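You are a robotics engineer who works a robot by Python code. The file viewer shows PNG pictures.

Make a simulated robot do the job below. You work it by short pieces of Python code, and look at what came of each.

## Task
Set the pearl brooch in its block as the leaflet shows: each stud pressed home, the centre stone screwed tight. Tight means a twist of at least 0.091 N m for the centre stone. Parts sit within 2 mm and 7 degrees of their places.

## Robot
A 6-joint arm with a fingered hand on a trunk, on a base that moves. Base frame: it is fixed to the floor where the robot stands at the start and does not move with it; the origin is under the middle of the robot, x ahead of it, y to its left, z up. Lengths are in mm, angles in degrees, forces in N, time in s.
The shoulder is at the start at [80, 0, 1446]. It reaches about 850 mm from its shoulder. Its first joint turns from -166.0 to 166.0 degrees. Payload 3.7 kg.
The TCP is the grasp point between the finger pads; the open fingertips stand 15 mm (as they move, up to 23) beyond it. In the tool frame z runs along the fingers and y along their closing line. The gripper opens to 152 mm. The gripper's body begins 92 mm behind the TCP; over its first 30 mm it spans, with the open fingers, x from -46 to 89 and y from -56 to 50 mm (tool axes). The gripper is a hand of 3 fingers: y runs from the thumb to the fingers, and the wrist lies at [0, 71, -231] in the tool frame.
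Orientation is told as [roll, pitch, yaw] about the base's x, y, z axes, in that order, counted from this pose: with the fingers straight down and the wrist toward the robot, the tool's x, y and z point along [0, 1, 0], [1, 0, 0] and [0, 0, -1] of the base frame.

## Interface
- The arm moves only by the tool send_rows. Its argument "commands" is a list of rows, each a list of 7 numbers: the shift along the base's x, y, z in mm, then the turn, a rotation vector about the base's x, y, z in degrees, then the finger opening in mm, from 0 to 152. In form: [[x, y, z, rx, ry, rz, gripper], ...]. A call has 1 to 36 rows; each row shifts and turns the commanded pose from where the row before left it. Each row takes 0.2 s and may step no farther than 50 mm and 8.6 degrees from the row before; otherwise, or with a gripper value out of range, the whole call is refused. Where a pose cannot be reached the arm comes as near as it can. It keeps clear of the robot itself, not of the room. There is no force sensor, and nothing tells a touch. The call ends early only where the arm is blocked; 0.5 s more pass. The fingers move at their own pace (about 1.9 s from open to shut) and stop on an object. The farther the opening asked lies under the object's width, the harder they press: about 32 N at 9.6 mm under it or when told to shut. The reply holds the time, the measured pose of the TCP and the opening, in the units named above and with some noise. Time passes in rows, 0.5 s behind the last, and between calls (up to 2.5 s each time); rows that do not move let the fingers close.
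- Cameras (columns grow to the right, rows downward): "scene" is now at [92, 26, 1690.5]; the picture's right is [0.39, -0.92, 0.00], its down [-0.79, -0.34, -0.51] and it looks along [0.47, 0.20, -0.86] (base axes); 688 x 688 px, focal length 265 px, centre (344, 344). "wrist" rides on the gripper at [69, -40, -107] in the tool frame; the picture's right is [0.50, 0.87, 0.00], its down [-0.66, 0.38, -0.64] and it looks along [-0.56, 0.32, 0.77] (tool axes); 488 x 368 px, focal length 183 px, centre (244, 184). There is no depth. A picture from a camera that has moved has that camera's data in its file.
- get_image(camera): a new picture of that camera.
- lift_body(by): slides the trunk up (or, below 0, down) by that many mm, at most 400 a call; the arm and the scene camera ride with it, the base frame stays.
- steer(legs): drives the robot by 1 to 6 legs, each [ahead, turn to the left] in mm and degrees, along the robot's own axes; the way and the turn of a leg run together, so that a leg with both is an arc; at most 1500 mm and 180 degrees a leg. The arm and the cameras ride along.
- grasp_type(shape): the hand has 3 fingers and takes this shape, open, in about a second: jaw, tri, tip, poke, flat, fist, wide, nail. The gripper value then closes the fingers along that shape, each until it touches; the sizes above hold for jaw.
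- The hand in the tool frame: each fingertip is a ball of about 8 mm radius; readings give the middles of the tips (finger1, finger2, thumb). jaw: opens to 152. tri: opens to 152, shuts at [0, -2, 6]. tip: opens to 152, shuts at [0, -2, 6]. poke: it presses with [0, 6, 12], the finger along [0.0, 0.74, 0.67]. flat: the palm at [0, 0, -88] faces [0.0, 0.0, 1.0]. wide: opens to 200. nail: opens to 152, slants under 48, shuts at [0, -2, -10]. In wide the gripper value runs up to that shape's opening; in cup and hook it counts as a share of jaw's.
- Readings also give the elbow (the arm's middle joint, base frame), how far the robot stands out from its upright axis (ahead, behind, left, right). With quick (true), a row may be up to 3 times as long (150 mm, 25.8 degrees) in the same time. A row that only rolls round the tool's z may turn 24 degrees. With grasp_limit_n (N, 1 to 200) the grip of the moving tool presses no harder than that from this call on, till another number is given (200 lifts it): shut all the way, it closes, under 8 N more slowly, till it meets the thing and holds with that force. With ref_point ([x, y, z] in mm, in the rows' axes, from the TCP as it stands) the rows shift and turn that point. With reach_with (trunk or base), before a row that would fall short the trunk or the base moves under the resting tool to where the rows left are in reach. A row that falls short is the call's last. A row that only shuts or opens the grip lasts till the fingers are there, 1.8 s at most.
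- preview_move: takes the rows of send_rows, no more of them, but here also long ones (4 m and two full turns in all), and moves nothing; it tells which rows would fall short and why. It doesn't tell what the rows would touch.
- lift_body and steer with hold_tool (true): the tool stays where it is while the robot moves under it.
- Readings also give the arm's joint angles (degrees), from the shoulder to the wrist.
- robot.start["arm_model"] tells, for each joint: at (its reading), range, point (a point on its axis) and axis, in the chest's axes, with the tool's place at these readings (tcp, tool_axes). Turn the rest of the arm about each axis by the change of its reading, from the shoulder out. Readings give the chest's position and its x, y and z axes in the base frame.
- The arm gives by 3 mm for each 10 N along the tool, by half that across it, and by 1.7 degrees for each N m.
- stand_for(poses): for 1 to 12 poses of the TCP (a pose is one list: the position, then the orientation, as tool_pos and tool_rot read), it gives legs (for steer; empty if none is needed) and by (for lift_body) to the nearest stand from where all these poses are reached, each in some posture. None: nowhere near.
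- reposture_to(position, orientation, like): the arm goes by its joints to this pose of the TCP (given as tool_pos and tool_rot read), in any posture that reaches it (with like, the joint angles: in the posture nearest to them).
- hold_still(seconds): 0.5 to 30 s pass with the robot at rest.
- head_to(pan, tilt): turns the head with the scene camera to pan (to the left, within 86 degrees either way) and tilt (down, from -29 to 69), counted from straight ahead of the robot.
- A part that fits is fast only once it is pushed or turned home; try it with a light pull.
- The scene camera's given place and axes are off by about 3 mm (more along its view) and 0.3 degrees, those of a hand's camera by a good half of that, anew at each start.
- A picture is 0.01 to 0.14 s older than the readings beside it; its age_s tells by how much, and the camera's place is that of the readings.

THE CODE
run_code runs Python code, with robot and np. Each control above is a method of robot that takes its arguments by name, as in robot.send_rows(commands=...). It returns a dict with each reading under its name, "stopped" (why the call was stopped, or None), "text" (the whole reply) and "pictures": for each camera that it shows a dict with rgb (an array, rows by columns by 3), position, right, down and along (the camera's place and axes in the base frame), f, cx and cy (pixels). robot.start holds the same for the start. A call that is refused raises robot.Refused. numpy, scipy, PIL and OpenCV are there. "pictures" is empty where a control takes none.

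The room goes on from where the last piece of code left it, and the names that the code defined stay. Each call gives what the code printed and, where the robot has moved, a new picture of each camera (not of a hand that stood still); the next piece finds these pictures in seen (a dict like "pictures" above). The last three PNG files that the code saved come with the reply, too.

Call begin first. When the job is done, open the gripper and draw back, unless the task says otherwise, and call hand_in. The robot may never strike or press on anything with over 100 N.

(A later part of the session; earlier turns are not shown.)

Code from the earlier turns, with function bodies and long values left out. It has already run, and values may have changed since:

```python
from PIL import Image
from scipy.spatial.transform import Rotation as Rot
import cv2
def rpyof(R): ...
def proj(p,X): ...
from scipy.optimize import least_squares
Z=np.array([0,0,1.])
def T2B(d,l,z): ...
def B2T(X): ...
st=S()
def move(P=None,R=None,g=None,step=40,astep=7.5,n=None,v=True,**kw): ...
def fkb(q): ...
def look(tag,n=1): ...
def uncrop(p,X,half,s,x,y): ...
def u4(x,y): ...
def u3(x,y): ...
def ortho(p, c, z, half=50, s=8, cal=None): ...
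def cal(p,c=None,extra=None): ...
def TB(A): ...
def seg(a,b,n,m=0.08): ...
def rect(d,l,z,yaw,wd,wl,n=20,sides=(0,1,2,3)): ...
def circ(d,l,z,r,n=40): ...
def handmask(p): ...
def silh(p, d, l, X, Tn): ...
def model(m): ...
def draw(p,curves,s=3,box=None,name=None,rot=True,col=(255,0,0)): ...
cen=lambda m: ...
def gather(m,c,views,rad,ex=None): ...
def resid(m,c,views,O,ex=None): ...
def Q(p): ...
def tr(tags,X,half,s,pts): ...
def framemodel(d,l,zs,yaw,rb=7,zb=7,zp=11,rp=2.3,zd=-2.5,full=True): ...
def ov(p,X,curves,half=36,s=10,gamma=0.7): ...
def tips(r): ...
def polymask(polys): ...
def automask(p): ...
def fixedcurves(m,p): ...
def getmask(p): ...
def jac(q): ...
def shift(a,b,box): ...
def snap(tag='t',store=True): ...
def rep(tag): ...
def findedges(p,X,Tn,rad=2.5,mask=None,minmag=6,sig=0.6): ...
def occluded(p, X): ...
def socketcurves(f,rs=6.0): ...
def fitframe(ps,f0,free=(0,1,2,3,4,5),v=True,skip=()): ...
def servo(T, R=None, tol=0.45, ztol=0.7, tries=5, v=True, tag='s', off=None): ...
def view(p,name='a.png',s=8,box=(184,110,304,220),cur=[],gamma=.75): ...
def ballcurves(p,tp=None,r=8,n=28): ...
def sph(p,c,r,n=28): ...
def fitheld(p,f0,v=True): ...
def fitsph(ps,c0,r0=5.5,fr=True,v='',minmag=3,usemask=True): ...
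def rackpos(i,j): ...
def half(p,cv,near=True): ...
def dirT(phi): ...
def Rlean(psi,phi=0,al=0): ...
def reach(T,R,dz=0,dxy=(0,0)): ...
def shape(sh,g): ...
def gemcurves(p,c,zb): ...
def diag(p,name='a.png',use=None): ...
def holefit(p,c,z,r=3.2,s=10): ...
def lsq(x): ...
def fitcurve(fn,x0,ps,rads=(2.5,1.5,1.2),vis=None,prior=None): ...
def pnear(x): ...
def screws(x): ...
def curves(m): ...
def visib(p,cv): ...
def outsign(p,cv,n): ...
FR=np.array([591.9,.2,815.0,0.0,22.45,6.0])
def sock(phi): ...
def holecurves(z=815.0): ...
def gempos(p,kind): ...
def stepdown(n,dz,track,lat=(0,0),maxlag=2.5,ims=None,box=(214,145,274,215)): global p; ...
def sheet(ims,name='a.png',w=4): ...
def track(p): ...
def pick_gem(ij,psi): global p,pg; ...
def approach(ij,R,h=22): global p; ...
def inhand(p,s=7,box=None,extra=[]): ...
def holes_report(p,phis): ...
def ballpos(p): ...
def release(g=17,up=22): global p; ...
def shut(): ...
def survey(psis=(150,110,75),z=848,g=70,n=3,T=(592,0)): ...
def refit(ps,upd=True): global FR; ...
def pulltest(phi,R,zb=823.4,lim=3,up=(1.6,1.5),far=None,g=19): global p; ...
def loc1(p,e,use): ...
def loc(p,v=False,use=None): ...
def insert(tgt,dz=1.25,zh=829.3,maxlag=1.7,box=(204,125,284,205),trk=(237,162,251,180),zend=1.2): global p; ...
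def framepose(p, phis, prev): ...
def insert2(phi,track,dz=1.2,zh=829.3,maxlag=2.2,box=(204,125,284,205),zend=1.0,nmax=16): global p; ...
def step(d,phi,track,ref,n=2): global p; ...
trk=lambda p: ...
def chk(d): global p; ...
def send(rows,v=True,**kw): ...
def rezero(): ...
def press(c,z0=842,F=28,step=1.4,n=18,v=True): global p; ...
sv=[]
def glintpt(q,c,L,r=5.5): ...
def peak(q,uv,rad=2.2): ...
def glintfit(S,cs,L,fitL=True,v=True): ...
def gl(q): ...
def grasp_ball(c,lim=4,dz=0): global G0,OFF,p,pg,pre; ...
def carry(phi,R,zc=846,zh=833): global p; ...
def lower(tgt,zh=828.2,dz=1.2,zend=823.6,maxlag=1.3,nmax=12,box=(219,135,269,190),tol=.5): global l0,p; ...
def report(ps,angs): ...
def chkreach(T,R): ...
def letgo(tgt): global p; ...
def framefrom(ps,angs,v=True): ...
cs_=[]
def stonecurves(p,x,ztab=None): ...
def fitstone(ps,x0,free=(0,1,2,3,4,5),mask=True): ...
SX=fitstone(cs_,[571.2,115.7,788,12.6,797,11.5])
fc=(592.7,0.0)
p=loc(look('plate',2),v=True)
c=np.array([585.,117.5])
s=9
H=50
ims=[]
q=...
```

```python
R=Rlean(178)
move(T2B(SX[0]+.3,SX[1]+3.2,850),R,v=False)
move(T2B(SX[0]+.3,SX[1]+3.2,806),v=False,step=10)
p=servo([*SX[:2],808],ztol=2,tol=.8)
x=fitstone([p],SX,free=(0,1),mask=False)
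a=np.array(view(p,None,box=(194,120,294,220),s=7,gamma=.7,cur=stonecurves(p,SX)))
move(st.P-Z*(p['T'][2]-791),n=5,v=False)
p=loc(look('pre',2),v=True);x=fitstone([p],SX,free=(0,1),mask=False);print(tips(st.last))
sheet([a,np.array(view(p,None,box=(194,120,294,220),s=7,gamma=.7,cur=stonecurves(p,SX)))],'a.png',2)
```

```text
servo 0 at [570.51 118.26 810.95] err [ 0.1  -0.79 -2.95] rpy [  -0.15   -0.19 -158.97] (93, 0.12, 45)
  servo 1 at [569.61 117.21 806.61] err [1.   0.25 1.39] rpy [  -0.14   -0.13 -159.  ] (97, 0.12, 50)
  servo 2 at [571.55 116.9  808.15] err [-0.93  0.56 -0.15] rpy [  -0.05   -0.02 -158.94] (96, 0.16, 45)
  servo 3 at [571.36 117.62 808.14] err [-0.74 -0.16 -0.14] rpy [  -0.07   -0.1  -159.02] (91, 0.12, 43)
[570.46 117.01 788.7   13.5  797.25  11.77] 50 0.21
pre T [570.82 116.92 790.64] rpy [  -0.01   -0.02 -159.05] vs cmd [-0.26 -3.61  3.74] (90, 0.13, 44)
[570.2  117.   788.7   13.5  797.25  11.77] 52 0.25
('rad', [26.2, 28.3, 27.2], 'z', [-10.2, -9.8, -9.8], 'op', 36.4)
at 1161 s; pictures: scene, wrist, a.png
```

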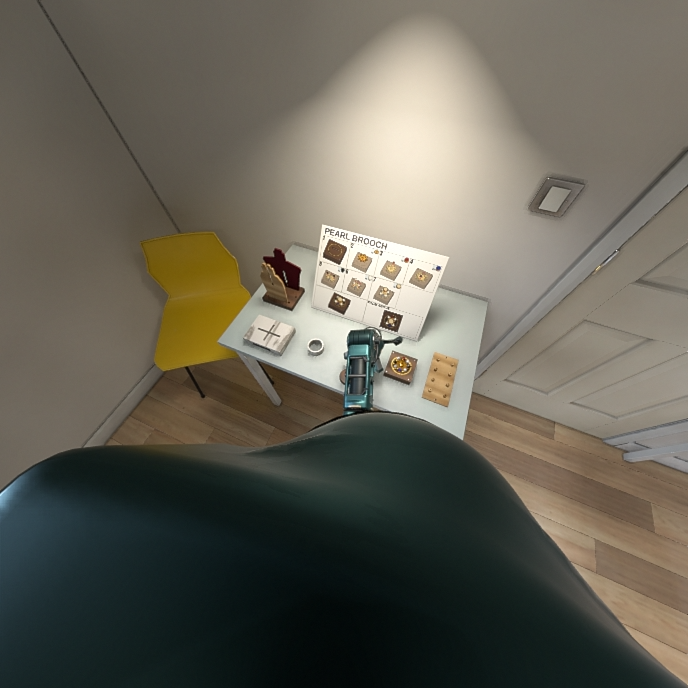

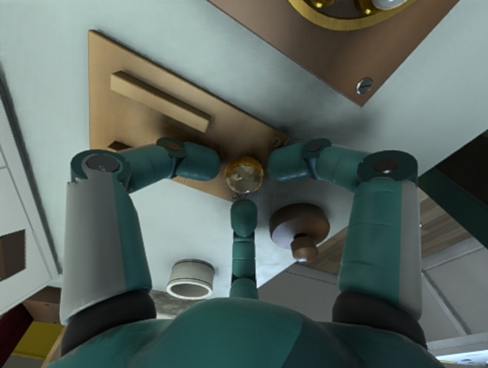

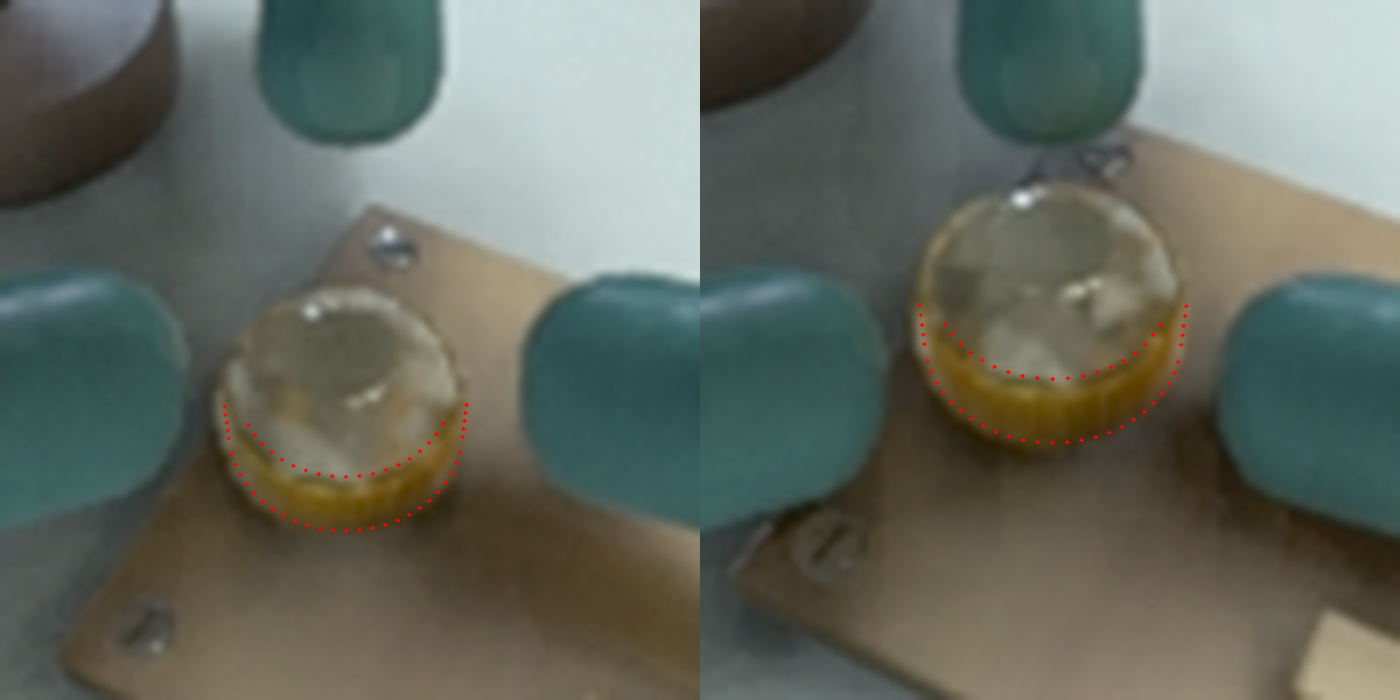

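```python
SC=np.array([570.3,117.05])
move(st.P+TB([*(SC-p['T'][:2]),786.0-p['T'][2]]),n=4,v=False)
p=servo([*SC,785.7],tol=.6,ztol=.5,tries=5)
SB=(204,135,284,215)
x=fitstone([p],np.r_[SC,SX[2:]],free=(0,1),mask=False)
ims=[np.array(view(p,None,box=SB,s=6,gamma=.7,cur=stonecurves(p,x)))]
send([[0,0,0,0,0,0,0]],grasp_limit_n=6,v=False);st.last=robot.hold_still(seconds=1.5);print(tips(st.last))
pg=loc(look('sgrip',2),v=True);x=fitstone([pg],x,free=(0,1),mask=False)
OFF=pg['R'].T@(TB([x[0],x[1],787.8])-pg['P']);print('OFF',OFF.round(2))
def stonein(p):
    b=ballpos(p);return np.r_[b[:2],b[2]+.9,13.5,b[2]+9.45,11.77]
ims.append(np.array(view(pg,None,box=SB,s=6,gamma=.7,cur=stonecurves(pg,stonein(pg)))))
move(st.P+Z*4,n=3,v=False)
for k in range(3):
    q=loc(look('slift',2));print(st.last['time_s'],q['T'].round(2),tips(st.last),shift(pg,q,(232,170,256,192)).round(2));ims.append(np.array(view(q,None,box=SB,s=6,gamma=.7,cur=stonecurves(q,stonein(q)))))
    if k<2: robot.hold_still(seconds=5)
sheet(ims,'a.png',3)
```

```text
servo 0 at [571.09 117.08 785.71] err [-0.79 -0.03 -0.01] rpy [  -0.15   -0.07 -159.01] (84, 0.13, 40)
  servo 1 at [569.17 117.11 786.2 ] err [ 1.13 -0.06 -0.5 ] rpy [  -0.11   -0.14 -158.98] (86, 0.13, 43)
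  servo 2 at [570.68 118.04 784.99] err [-0.38 -0.99  0.71] rpy [  -0.     -0.09 -159.05] (72, 0.08, 38)
  servo 3 at [570.26 116.46 786.23] err [ 0.04  0.59 -0.53] rpy [  -0.09   -0.05 -158.91] (88, 0.11, 48)
  servo 4 at [569.94 117.09 785.94] err [ 0.36 -0.04 -0.24] rpy [  -0.07   -0.08 -159.03] (86, 0.15, 38)
[570.28 117.04 788.7   13.5  797.25  11.77] 54 0.21
('rad', [19.0, 19.9, 19.6], 'z', [-11.1, -11.1, -11.7], 'op', 25.0)
sgrip T [569.79 117.12 785.26] rpy [  -0.12   -0.08 -158.96] vs cmd [-0.62 -3.13  3.28] (81, 0.11, 44)
[569.77 117.62 788.7   13.5  797.25  11.77] 37 0.19
OFF [-0.5   0.04 -2.54]
1170.3 [569.81 117.16 789.23] ('rad', [19.0, 19.9, 20.0], 'z', [-11.1, -11.1, -11.2], 'op', 24.5) [0.41 0.2 ]
1176.4 [569.82 117.17 789.25] ('rad', [19.0, 19.9, 20.0], 'z', [-11.1, -11.1, -11.2], 'op', 24.7) [0.42 0.2 ]
1182.4 [569.83 117.16 789.23] ('rad', [19.0, 19.9, 20.0], 'z', [-11.1, -11.1, -11.2], 'op', 24.7) [0.46 0.14]
at 1182 s; pictures: scene, wrist, a.png
```

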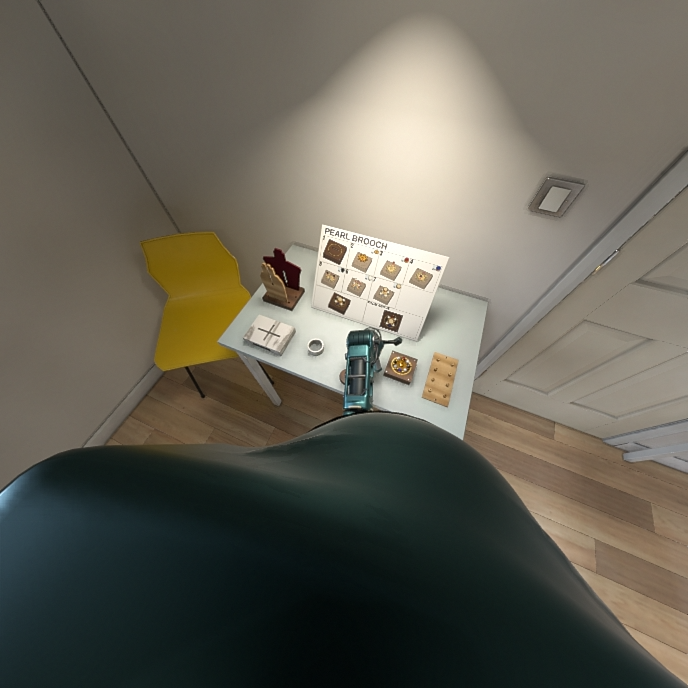

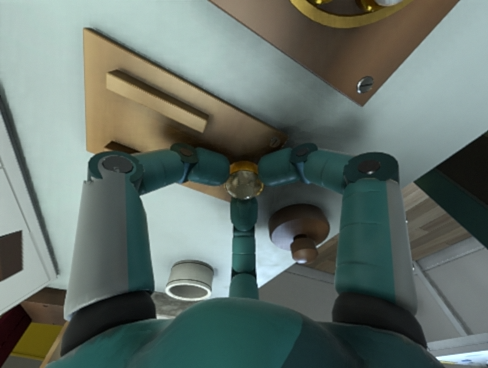

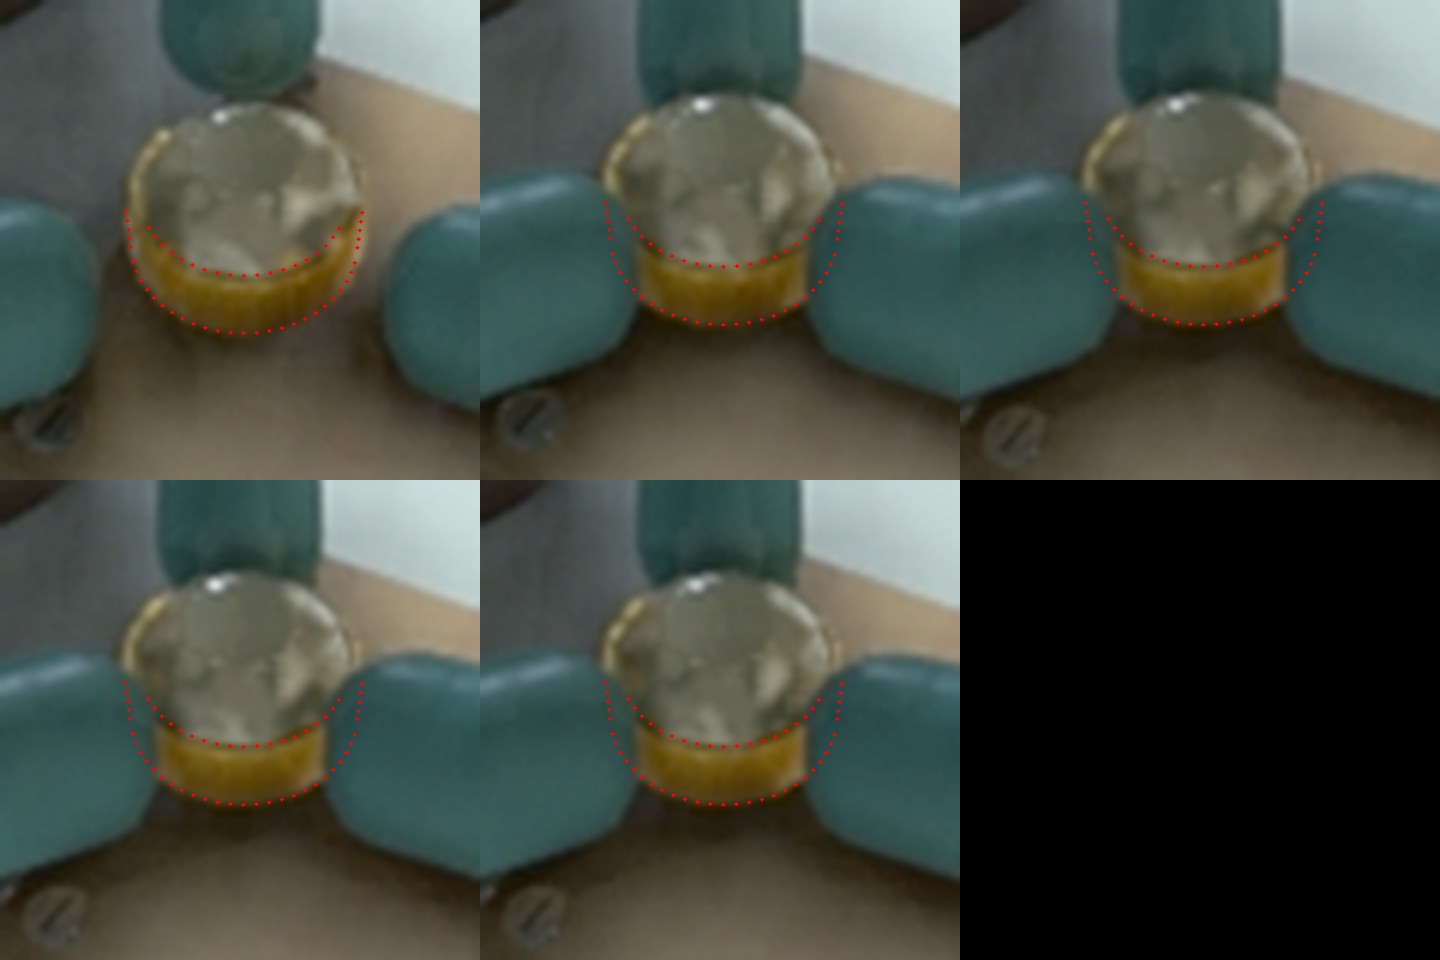

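```python
OFF=OFF+[.15,.25,-.05]
R=Rlean(166)
move(st.P+Z*62,step=12,v=False);print(tips(st.last))
move(T2B(FR[0]+.5,FR[1]+2.8,846),R,step=15,v=False)
p=loc(look('sover',2),v=True);print(tips(st.last),ballpos(p).round(2))
def postcurves(c): return [circ(*c,823.5,7,24),circ(*c,828.7,1.8,8)]
def sphs(p,angs=(45,90,135,225,270,315)): return [sph(p,[*sock(a),821.6],5.5) for a in angs]
view(p,'a.png',box=(194,100,294,215),s=9,gamma=.7,cur=stonecurves(p,stonein(p))+postcurves(FR[:2])+sphs(p))
```

```text
('rad', [19.0, 19.9, 20.0], 'z', [-11.1, -11.1, -11.2], 'op', 24.7)
sover T [591.05   0.31 850.13] rpy [  -0.28   -0.08 -171.16] vs cmd [-1.07 -3.74  4.13] (104, 0.11, 58)
('rad', [19.0, 19.9, 20.0], 'z', [-11.1, -11.1, -11.2], 'op', 24.8) [590.86   0.71 852.72]
at 1187 s; pictures: scene, wrist, a.png
```

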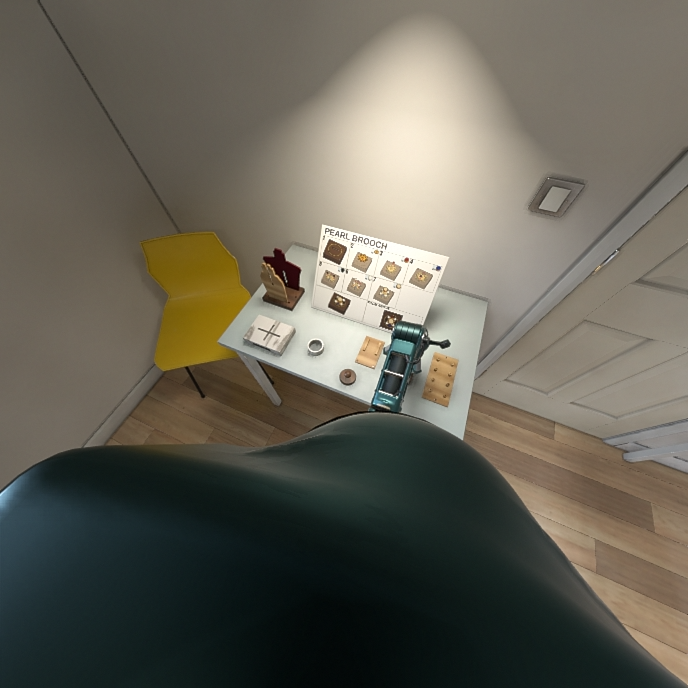

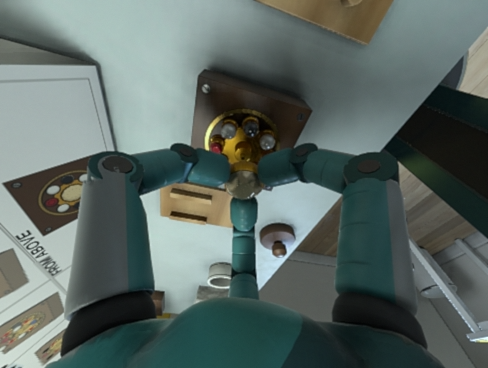

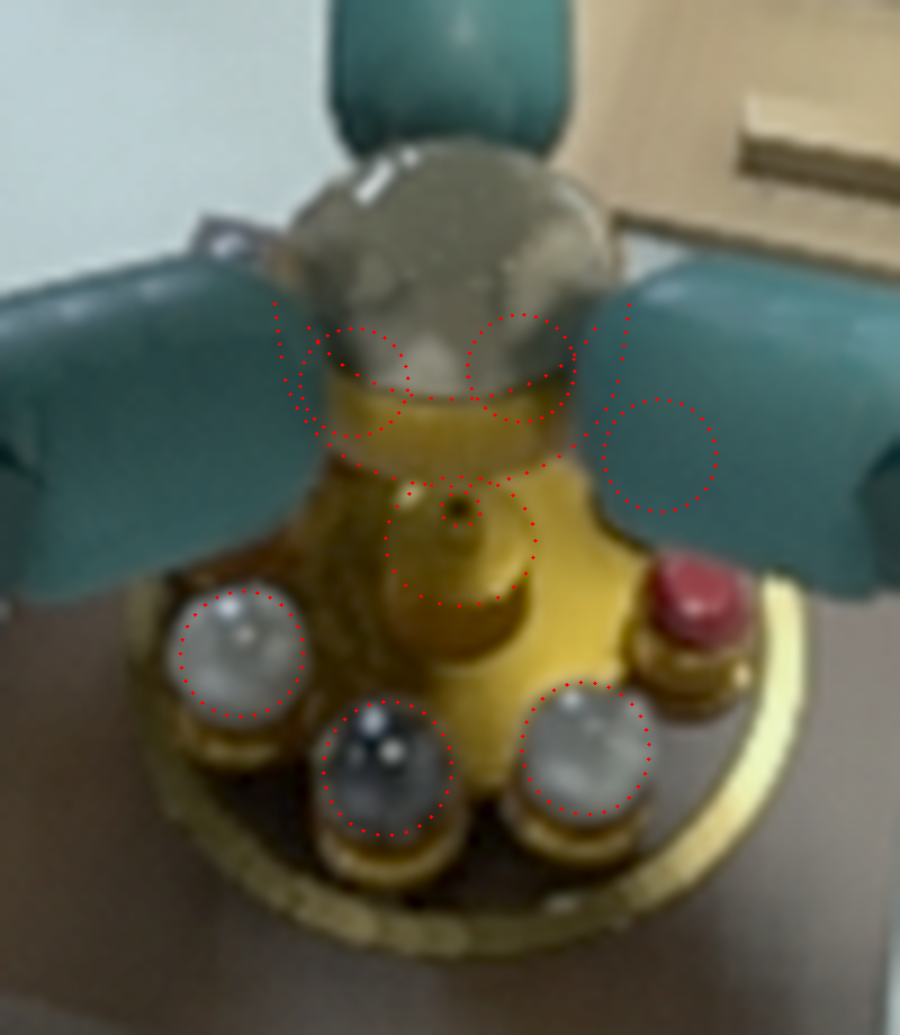

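```python
PC=FR[:2].copy()
move(st.P+TB(np.r_[PC,833]-ballpos(p)),n=6,v=False)
p=servo([*PC,831.5],off=OFF,tol=.4,ztol=1.0,tries=8)
ref=p;lags=[p['T'][2]-B2T(st.P)[2]];ims=[]
SB=(204,130,284,210)
for k in range(9):
    b=ballpos(p);e=b[:2]-PC;d=np.array([0,0,-1.1])
    if b[2]>829.2 and np.hypot(*e)>.5: d[:2]=-e*.7;d[2]=-.3
    move(st.P+TB(d),n=2,v=False);p=loc(snap('sdown'));b=ballpos(p);lag=p['T'][2]-B2T(st.P)[2]
    if b[2]>829.5: lags.append(lag)
    l0=np.median(lags)
    print((b[:2]-PC).round(2),b[2].round(2),'lag',(lag-l0).round(2),'inhand',shift(ref,p,(232,170,256,192)).round(2),tips(st.last),p['fit'])
    ims.append(np.array(view(p,None,box=SB,s=5,gamma=.7)))
    if lag-l0>1.0 or b[2]<824.5: break
sheet(ims,'a.png',4)
```

```text
servo 0 at [592.92   1.67 833.32] err [-1.29 -0.43 -1.82] rpy [  -0.19   -0.19 -171.12] (107, 0.09, 73)
  servo 1 at [591.38   0.89 831.69] err [ 0.25  0.35 -0.19] rpy [  -0.27   -0.15 -171.13] (106, 0.08, 66)
  servo 2 at [591.23   1.89 830.37] err [ 0.39 -0.65  1.13] rpy [  -0.29   -0.16 -171.12] (104, 0.09, 66)
  servo 3 at [591.45   0.96 831.22] err [0.17 0.28 0.28] rpy [  -0.32   -0.18 -171.12] (106, 0.13, 62)
[-0.01 -0.17] 830.13 lag 0.0 inhand [-0.02  0.02] ('rad', [19.0, 19.9, 20.0], 'z', [-11.1, -11.1, -11.2], 'op', 24.8) (103, 0.1, 60)
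[ 0.15 -0.21] 829.11 lag 0.09 inhand [-0.02  0.02] ('rad', [19.0, 19.9, 20.0], 'z', [-11.1, -11.1, -11.2], 'op', 24.8) (106, 0.11, 67)
[ 0.18 -0.15] 828.21 lag 0.28 inhand [-0.02 -0.01] ('rad', [19.0, 19.9, 20.0], 'z', [-11.1, -11.1, -11.2], 'op', 24.8) (107, 0.09, 66)
[ 0.11 -0.15] 826.3 lag -0.53 inhand [-0.16  0.13] ('rad', [19.0, 19.9, 20.0], 'z', [-11.1, -11.1, -11.2], 'op', 24.8) (109, 0.09, 65)
[0.72 0.03] 825.65 lag -0.08 inhand [0.3 0.8] ('rad', [19.0, 19.9, 20.0], 'z', [-11.1, -11.1, -11.2], 'op', 24.6) (111, 0.12, 65)
[ 0.28 -0.16] 825.25 lag 0.63 inhand [-0.33  1.18] ('rad', [19.0, 19.9, 20.0], 'z', [-11.1, -11.1, -11.2], 'op', 24.7) (113, 0.09, 69)
[-0.23 -0.5 ] 824.84 lag 1.31 inhand [-0.67  1.68] ('rad', [17.4, 19.9, 20.0], 'z', [-11.2, -11.1, -9.8], 'op', 24.2) (113, 0.1, 63)
at 1198 s; pictures: scene, wrist, a.png
```

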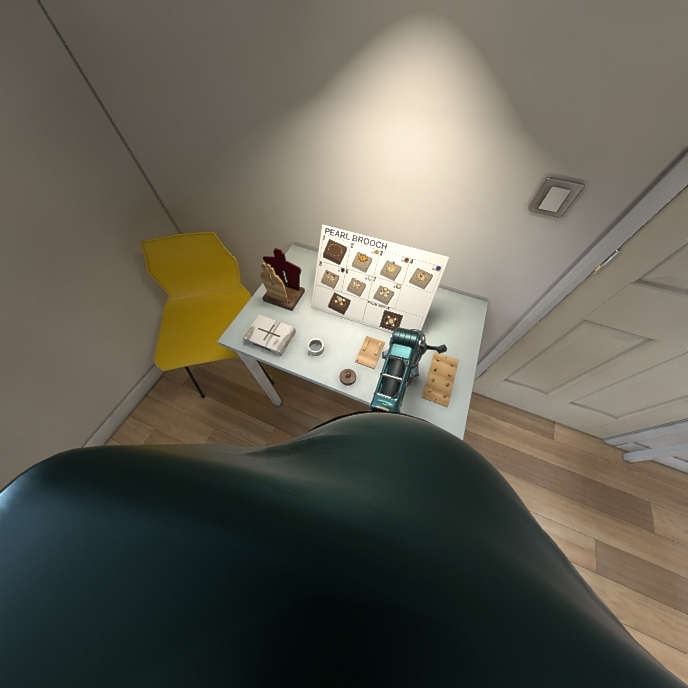

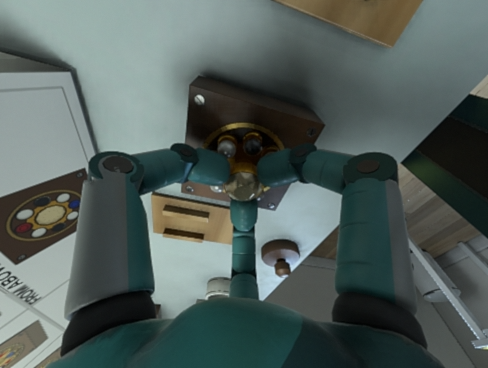

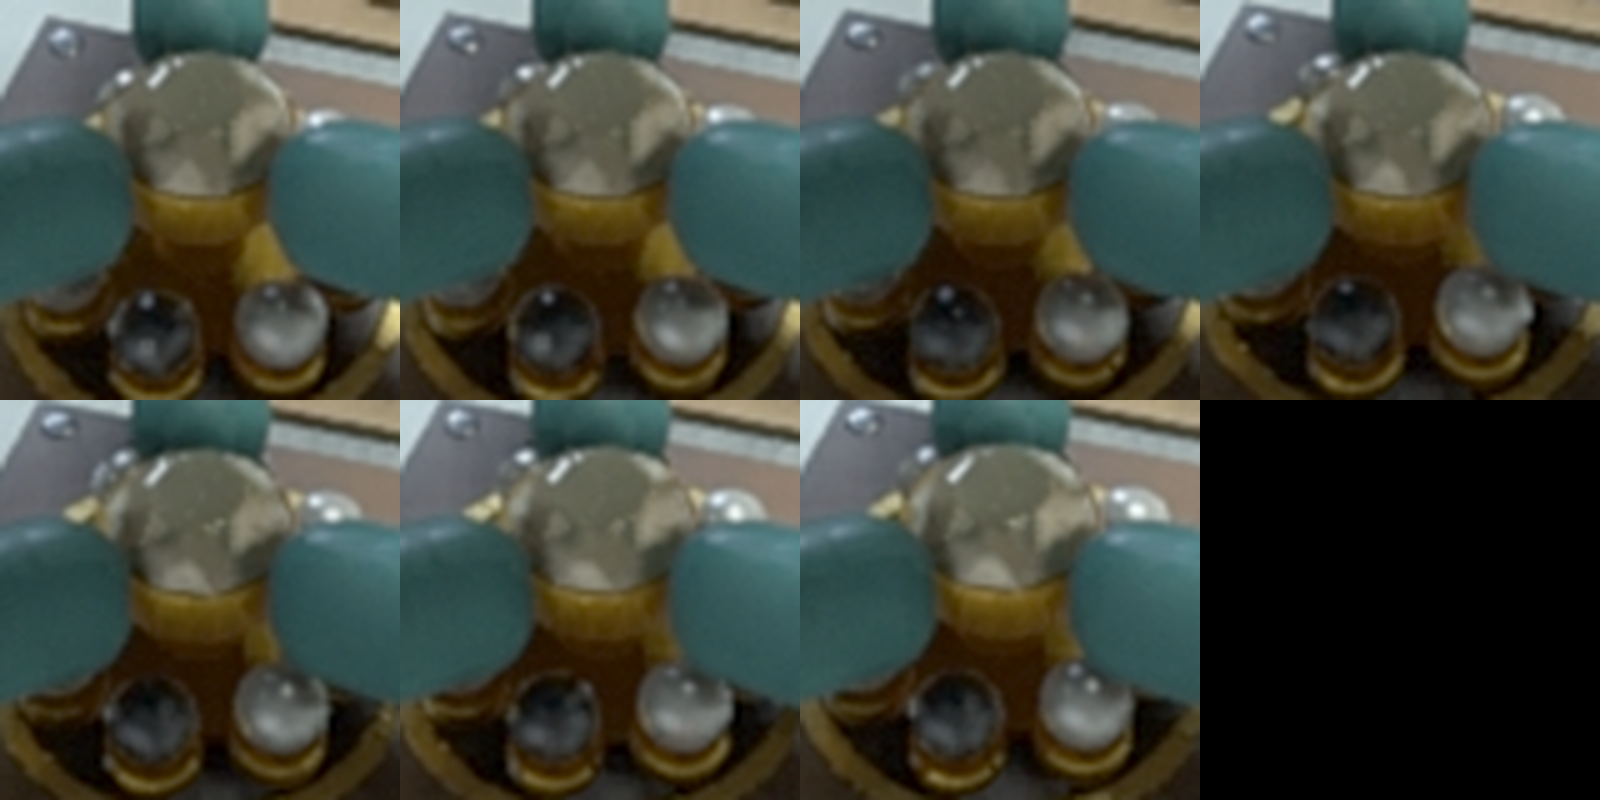

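```python
ims=[]
def sstep(d=(0,0,0),dpsi=0,n=2,tag='sw'):
    global p
    move(st.P+TB(d),Rot.from_rotvec([0,0,dpsi],degrees=True).as_matrix()@st.R,n=n,v=False);p=loc(snap(tag));lag=p['T'][2]-B2T(st.P)[2]
    print('T',(p['T']-[*PC,0]).round(2),'psi',((rpyof(p['R'])[2]-23)%360).round(2),'cmd',((rpyof(st.R)[2]-23)%360).round(2),'lag',(lag-l0).round(2),'inhand',shift(ref,p,(232,170,256,192)).round(2),tips(st.last),p['fit'])
    ims.append(np.array(view(p,None,box=SB,s=5,gamma=.7)))
sstep([.2,.4,1.5]);sstep([0,0,1.3])
sheet(ims,'a.png',4)
```

```text
T [  0.17  -0.74 822.64] psi 165.87 cmd 166.0 lag 0.2 inhand [-0.25  1.29] ('rad', [20.3, 19.9, 19.7], 'z', [-11.2, -11.1, -10.7], 'op', 24.5) (110, 0.09, 64)
T [  0.36  -0.61 823.56] psi 165.9 cmd 166.0 lag -0.17 inhand [0.04 0.4 ] ('rad', [20.3, 19.9, 19.7], 'z', [-11.2, -11.1, -10.7], 'op', 24.5) (109, 0.1, 66)
at 1200 s; pictures: scene, wrist, a.png
```

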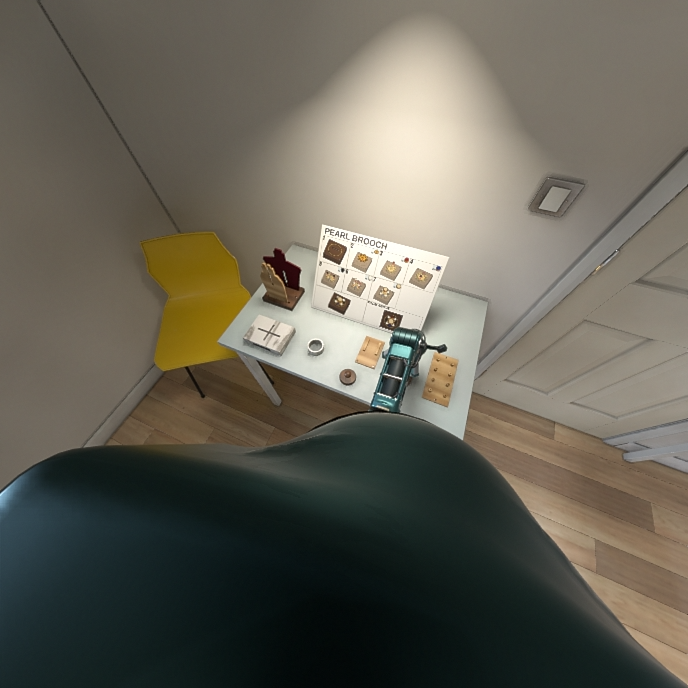

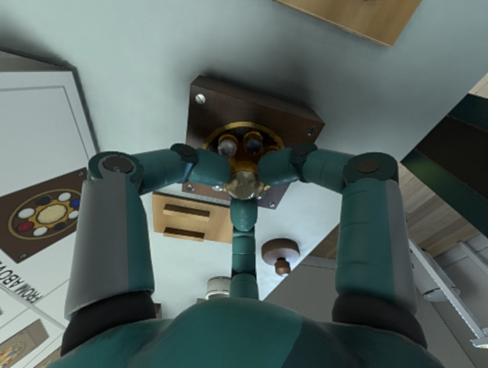

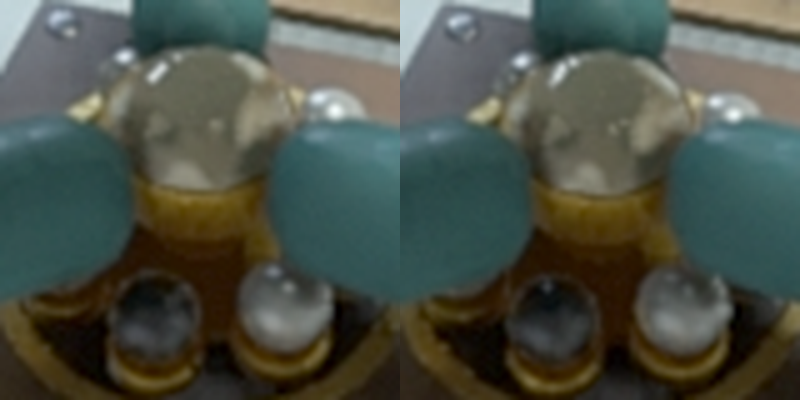

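```python
ims=[]
sstep([0,.3,.5],-6)
for k in range(4): sstep([0,0,0],-7)
sheet(ims,'a.png',3)
```

```text
T [  0.23  -0.45 823.05] psi 159.84 cmd 160.0 lag -1.18 inhand [-0.35  0.63] ('rad', [20.3, 19.9, 19.7], 'z', [-11.2, -11.1, -10.7], 'op', 24.4) (105, 0.1, 64)
T [  0.55  -0.79 823.92] psi 152.99 cmd 153.0 lag -0.32 inhand [-0.69 -0.21] ('rad', [20.3, 19.9, 20.1], 'z', [-11.2, -11.1, -9.8], 'op', 23.9) (154, 0.11, 88)
T [  0.55  -0.37 823.72] psi 145.94 cmd 146.0 lag -0.51 inhand [-0.7  -0.01] ('rad', [20.3, 19.9, 20.1], 'z', [-11.2, -11.1, -9.8], 'op', 24.5) (147, 0.11, 81)
T [  0.39   0.09 823.9 ] psi 138.87 cmd 139.0 lag -0.34 inhand [-1.16 -0.58] ('rad', [20.3, 19.9, 20.4], 'z', [-11.2, -11.1, -11.2], 'op', 24.2) (144, 0.09, 83)
T [  0.59  -0.08 823.7 ] psi 131.86 cmd 132.0 lag -0.54 inhand [-2.78  1.  ] ('rad', [20.3, 19.9, 20.4], 'z', [-11.2, -11.1, -11.2], 'op', 24.5) (159, 0.08, 89)
at 1204 s; pictures: scene, wrist, a.png
```

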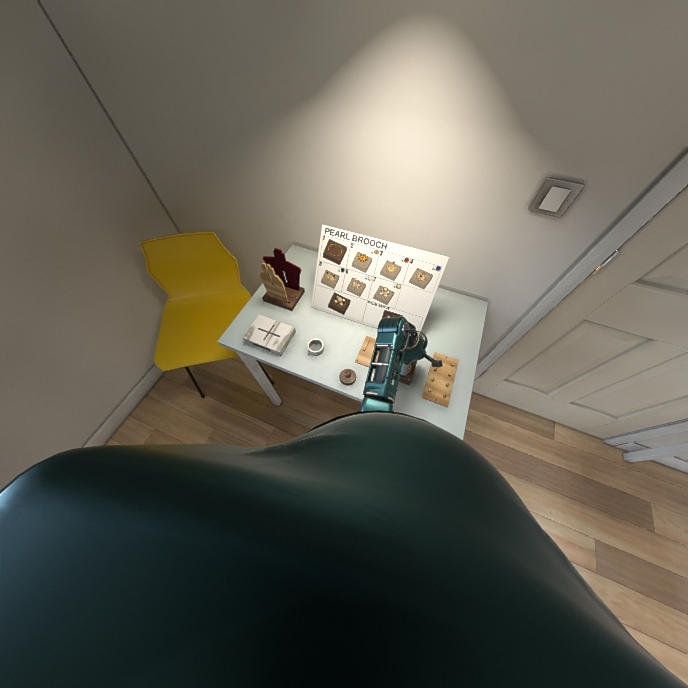

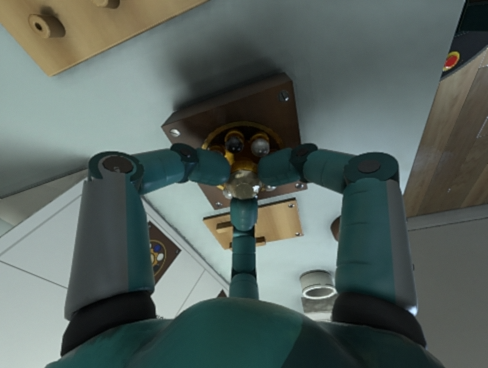

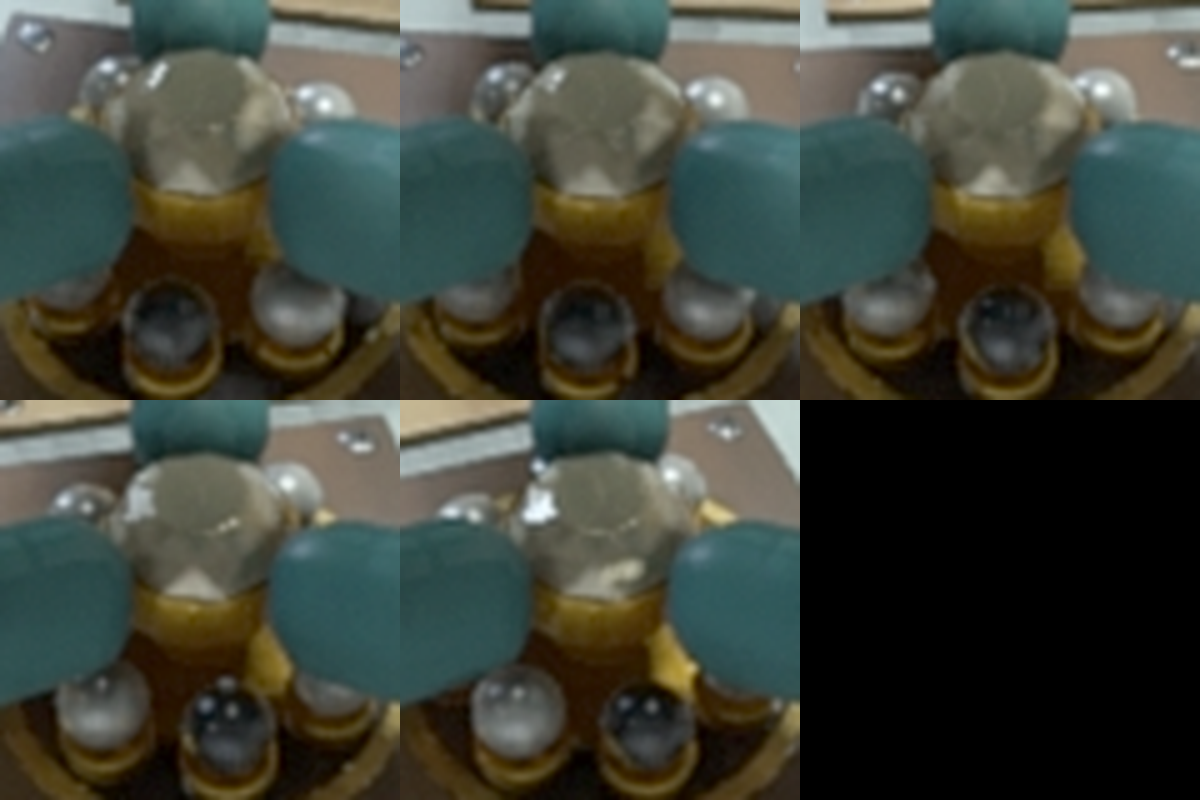

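```python
ims=[]
def psi_cmd(): return (rpyof(st.R)[2]-23)%360
ZT=823.9
while psi_cmd()>76.5:
    e=np.r_[PC+[.3,-.1],ZT]-p['T'];d=np.where(np.abs(e)>.35,e*.6,0)
    sstep(d,-min(8,psi_cmd()-76))
sheet(ims,'a.png',4)
print(st.last['joint angles'])
```

```text
T [  0.71   0.18 823.47] psi 123.95 cmd 124.0 lag -0.76 inhand [-2.76  2.83] ('rad', [20.3, 19.9, 20.4], 'z', [-11.2, -11.1, -11.2], 'op', 24.0) (143, 0.06, 91)
T [  0.99   0.24 824.05] psi 116.1 cmd 116.0 lag -0.45 inhand [-2.7   1.78] ('rad', [20.3, 19.9, 20.3], 'z', [-11.2, -11.1, -9.7], 'op', 24.0) (124, 0.05, 78)
T [  0.56   0.04 823.38] psi 108.03 cmd 108.0 lag -1.11 inhand [-5.03  2.2 ] ('rad', [20.3, 19.9, 20.3], 'z', [-11.2, -11.1, -9.7], 'op', 24.2) (116, 0.05, 77)
T [  0.07  -0.31 824.26] psi 100.02 cmd 100.0 lag -0.54 inhand [-3.44  0.09] ('rad', [20.3, 19.9, 19.9], 'z', [-11.2, -11.1, -11.7], 'op', 24.2) (115, 0.07, 74)
T [ -0.44  -0.17 824.61] psi 91.89 cmd 92.0 lag 0.03 inhand [-3.94  0.27] ('rad', [20.3, 19.9, 20.8], 'z', [-11.2, -11.1, -10.2], 'op', 24.9) (131, 0.06, 90)
T [ -0.41  -0.36 823.98] psi 83.8 cmd 84.0 lag -0.18 inhand [-2.18  0.52] ('rad', [20.3, 20.3, 20.8], 'z', [-11.2, -11.1, -10.2], 'op', 24.9) (129, 0.07, 87)
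T [  0.07  -0.31 824.5 ] psi 75.97 cmd 76.0 lag 0.34 inhand [-0.78 -1.06] ('rad', [20.0, 20.3, 20.8], 'z', [-10.5, -11.1, -10.2], 'op', 24.2) (136, 0.08, 90)
[-8.7, 29.9, 0.0, 62.4, -38.2, -106.0, -73.6]
at 1211 s; pictures: scene, wrist, a.png
```

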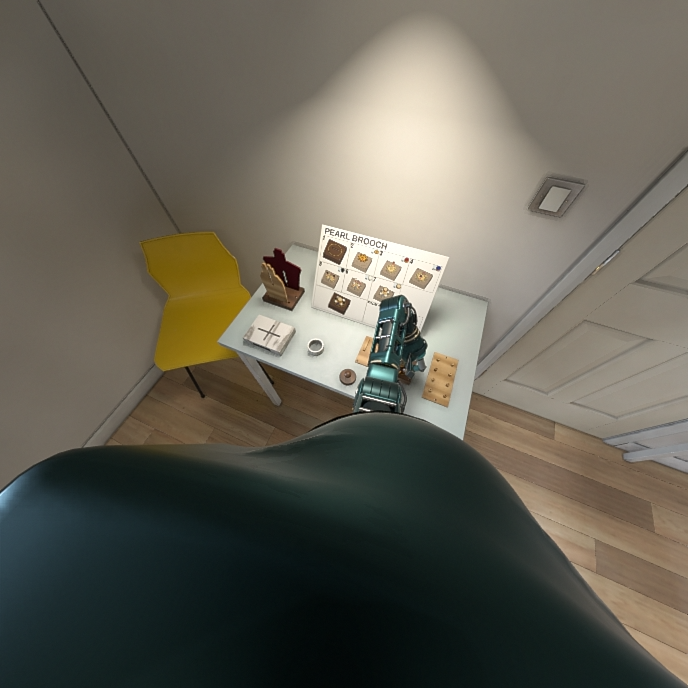

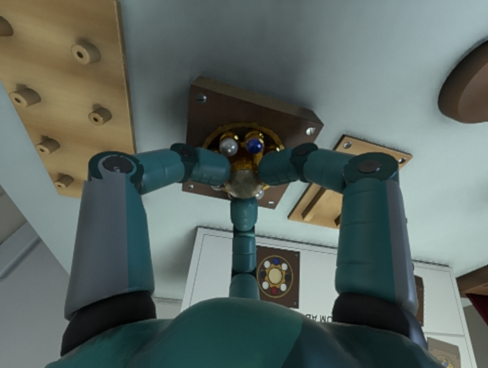

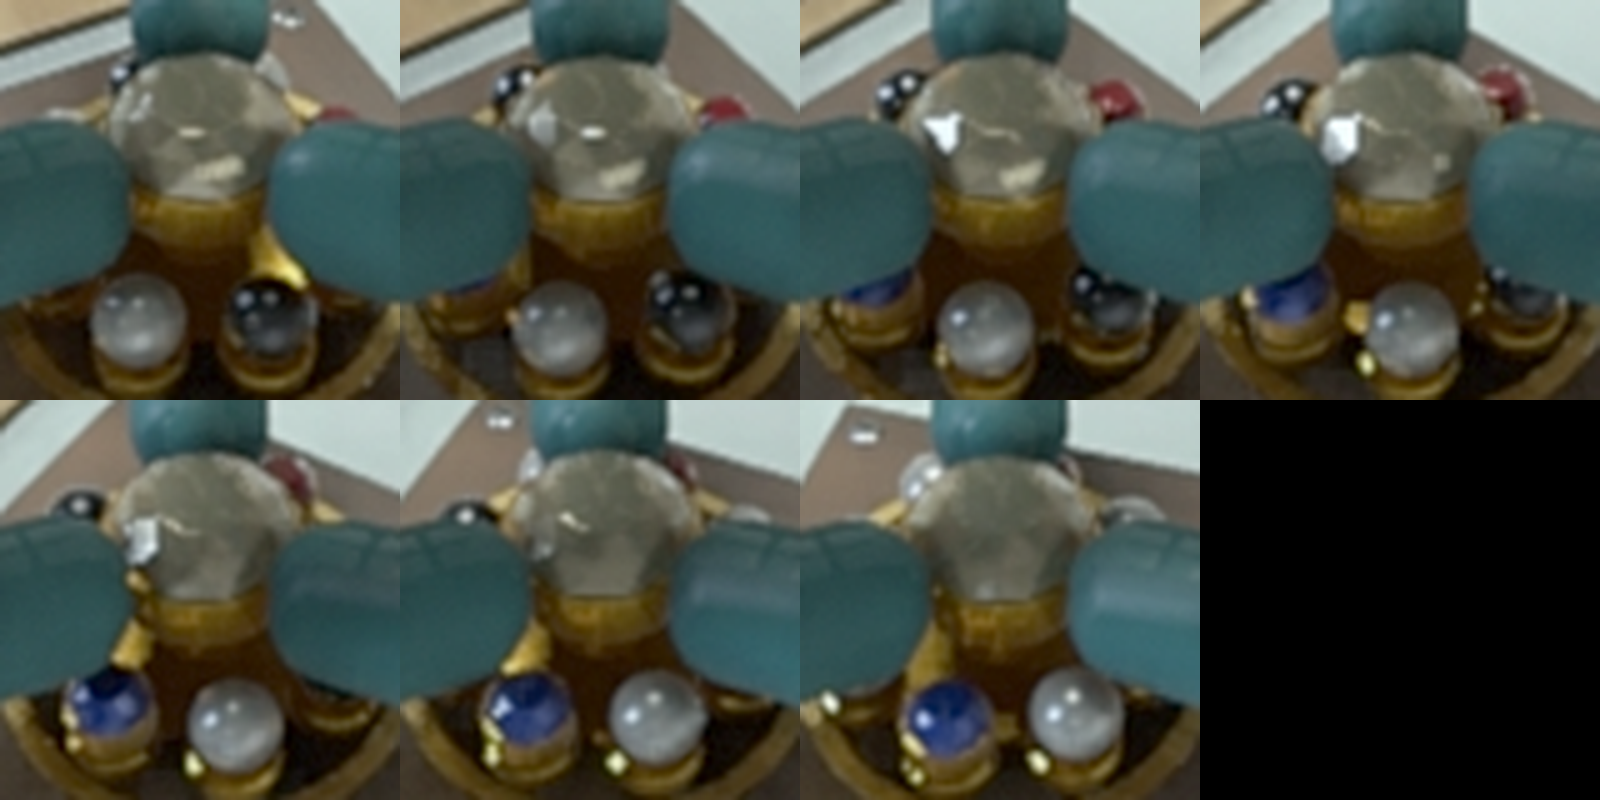

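```python
def swingback(psis=(76,106,136,166),n=2,up=3):
    global p
    send([[0,0,0,0,0,0,36]],v=False,grasp_limit_n=200);st.last=robot.hold_still(seconds=.6)
    move(st.P+Z*up,n=2,v=False);ps=[]
    for psi in psis:
        if abs(psi-psi_cmd())>1: move(None,Rlean(psi),v=False)
        p=loc(look('sback',n));ps.append(p)
    return ps
def stoneheight(ps,zb=826.4,v=True):
    x0=np.r_[PC,zb+.9,13.5,zb+9.45,11.77]
    x=fitstone(ps,x0,free=(0,1,2,4),mask=False)
    return x
ps=swingback();x=stoneheight(ps)
framefrom(ps,[90,270,135,225,45,315])
sheet([np.array(view(q,None,box=(199,125,289,215),s=5,gamma=.7,cur=stonecurves(q,x))) for q in ps],'a.png',4)
```

```text
[592.01   0.88 827.66  13.5  836.36  11.77] 198 0.21
frame [592.09   1.01  -1.39] 0.89
at 1221 s; pictures: scene, wrist, a.png
```

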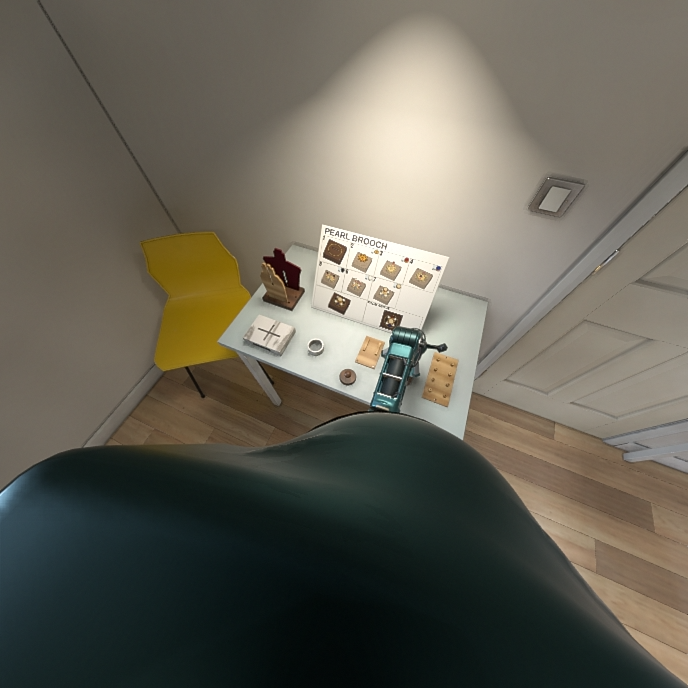

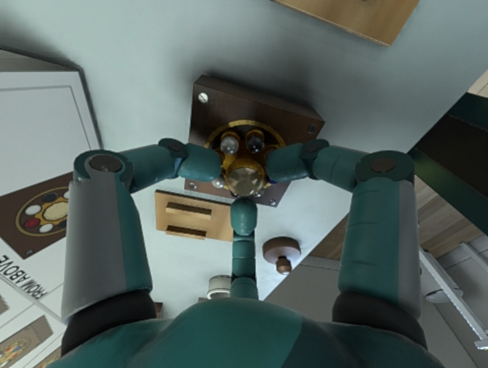

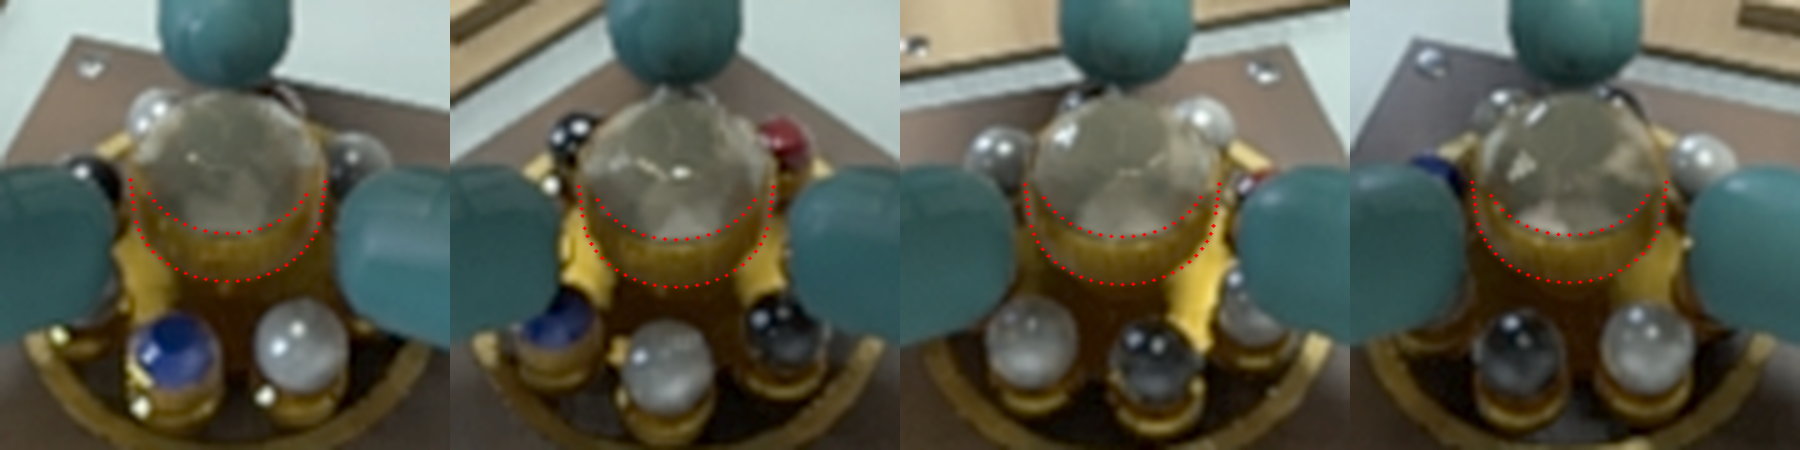

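```python
LOG=[]
def stroke(lim=6,ZT=824.0,zg=825.0,psi0=166,psi1=76,dpsi=7.5,v=True,keep=(0,4,8,11)):
    global p
    p=servo([*PC,zg],tol=.6,ztol=.55,tries=6,v=False)
    send([[0,0,0,0,0,0,0]],grasp_limit_n=lim,v=False);st.last=robot.hold_still(seconds=1.0);p=loc(snap('sg'))
    print('grip',(p['T']-[*PC,0]).round(2),tips(st.last));L=[p];k=0
    while psi_cmd()>psi1+.5:
        e=np.r_[PC,ZT]-p['T'];d=np.where(np.abs(e)>.35,np.clip(e*.6,-.8,.8),0)
        move(st.P+TB(d),Rlean(max(psi1,psi_cmd()-dpsi)),n=2,v=False);p=loc(snap('sw'));L.append(p)
    LOG.append(L)
    print(' yawlag',np.array([((rpyof(q['R'])[2]-rpyof(q['cmdR'])[2]+180)%360-180) for q in L]).round(2).tolist())
    print(' z',[round(q['T'][2],1) for q in L]);print(' zlag',[round(q['T'][2]-B2T(q['cmdP'])[2],1) for q in L]);print(' xy',[round(np.hypot(*(q['T'][:2]-PC)),1) for q in L],tips(st.last))
    return L
def row(L,idx=(0,3,6,9,12),s=4): return [np.array(view(L[min(i,len(L)-1)],None,box=SB,s=s,gamma=.7)) for i in idx]
PC=np.array([592.05,.95]);ims=[]
for k in range(2):
    L=stroke();ims+=row(L)
    ps=swingback(n=1);x=stoneheight(ps,x[4]-9.45);framefrom(ps,[90,270,135,225,45,315]);PC=(x[:2]+FR[:2])/2
sheet(ims,'a.png',5)
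sheet([np.array(view(q,None,box=(199,125,289,215),s=5,gamma=.7,cur=stonecurves(q,x))) for q in ps],'b.png',4)
```

```text
grip [ -0.65   0.62 824.96] ('rad', [18.2, 18.2, 21.1], 'z', [-11.4, -10.2, -9.6], 'op', 23.8)
 yawlag [-0.32, 0.09, 0.12, 0.04, -0.09, -0.03, -0.16, 0.19, -0.19, -0.16, 0.03, -0.12, 0.11]
 z [np.float64(825.0), np.float64(824.9), np.float64(825.4), np.float64(824.4), np.float64(824.0), np.float64(823.4), np.float64(823.5), np.float64(823.7), np.float64(824.4), np.float64(824.4), np.float64(823.8), np.float64(823.8), np.float64(823.5)]
 zlag [np.float64(3.0), np.float64(3.5), np.float64(4.6), np.float64(4.3), np.float64(4.2), np.float64(3.5), np.float64(3.3), np.float64(3.2), np.float64(3.9), np.float64(4.2), np.float64(3.8), np.float64(3.8), np.float64(3.5)]
 xy [np.float64(0.9), np.float64(0.5), np.float64(0.3), np.float64(0.6), np.float64(0.6), np.float64(0.3), np.float64(0.4), np.float64(0.3), np.float64(0.4), np.float64(0.5), np.float64(0.6), np.float64(0.4), np.float64(0.3)] ('rad', [18.1, 19.4, 20.7], 'z', [-11.5, -10.0, -10.5], 'op', 23.9)
[591.71  -0.1  827.38  13.5  836.17  11.77] 188 0.2
frame [591.96   0.06  -0.81] 1.54
grip [ -0.1    0.19 824.95] ('rad', [18.8, 19.6, 20.8], 'z', [-10.8, -10.8, -10.9], 'op', 24.9)
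 yawlag [0.14, 0.14, 0.05, -0.0, 0.13, -0.19, -0.15, 0.07, 0.27, -0.13, 0.09, -0.0, -0.08]
 z [np.float64(825.0), np.float64(825.3), np.float64(824.1), np.float64(823.9), np.float64(824.0), np.float64(823.9), np.float64(824.0), np.float64(823.8), np.float64(824.2), np.float64(823.6), np.float64(824.5), np.float64(823.8), np.float64(823.5)]
 zlag [np.float64(3.4), np.float64(4.3), np.float64(3.9), np.float64(3.7), np.float64(3.8), np.float64(3.7), np.float64(3.7), np.float64(3.6), np.float64(4.0), np.float64(3.4), np.float64(4.1), np.float64(3.6), np.float64(3.4)]
 xy [np.float64(0.2), np.float64(0.3), np.float64(0.2), np.float64(0.3), np.float64(0.5), np.float64(1.3), np.float64(0.8), np.float64(0.8), np.float64(0.2), np.float64(0.2), np.float64(0.5), np.float64(0.4), np.float64(0.6)] ('rad', [18.9, 20.0, 19.6], 'z', [-11.2, -10.5, -11.0], 'op', 24.5)
[591.95  -0.01 827.36  13.5  836.14  11.77] 190 0.21
frame [592.    -0.2   -0.62] 1.1
at 1265 s; pictures: scene, wrist, a.png, b.png
```

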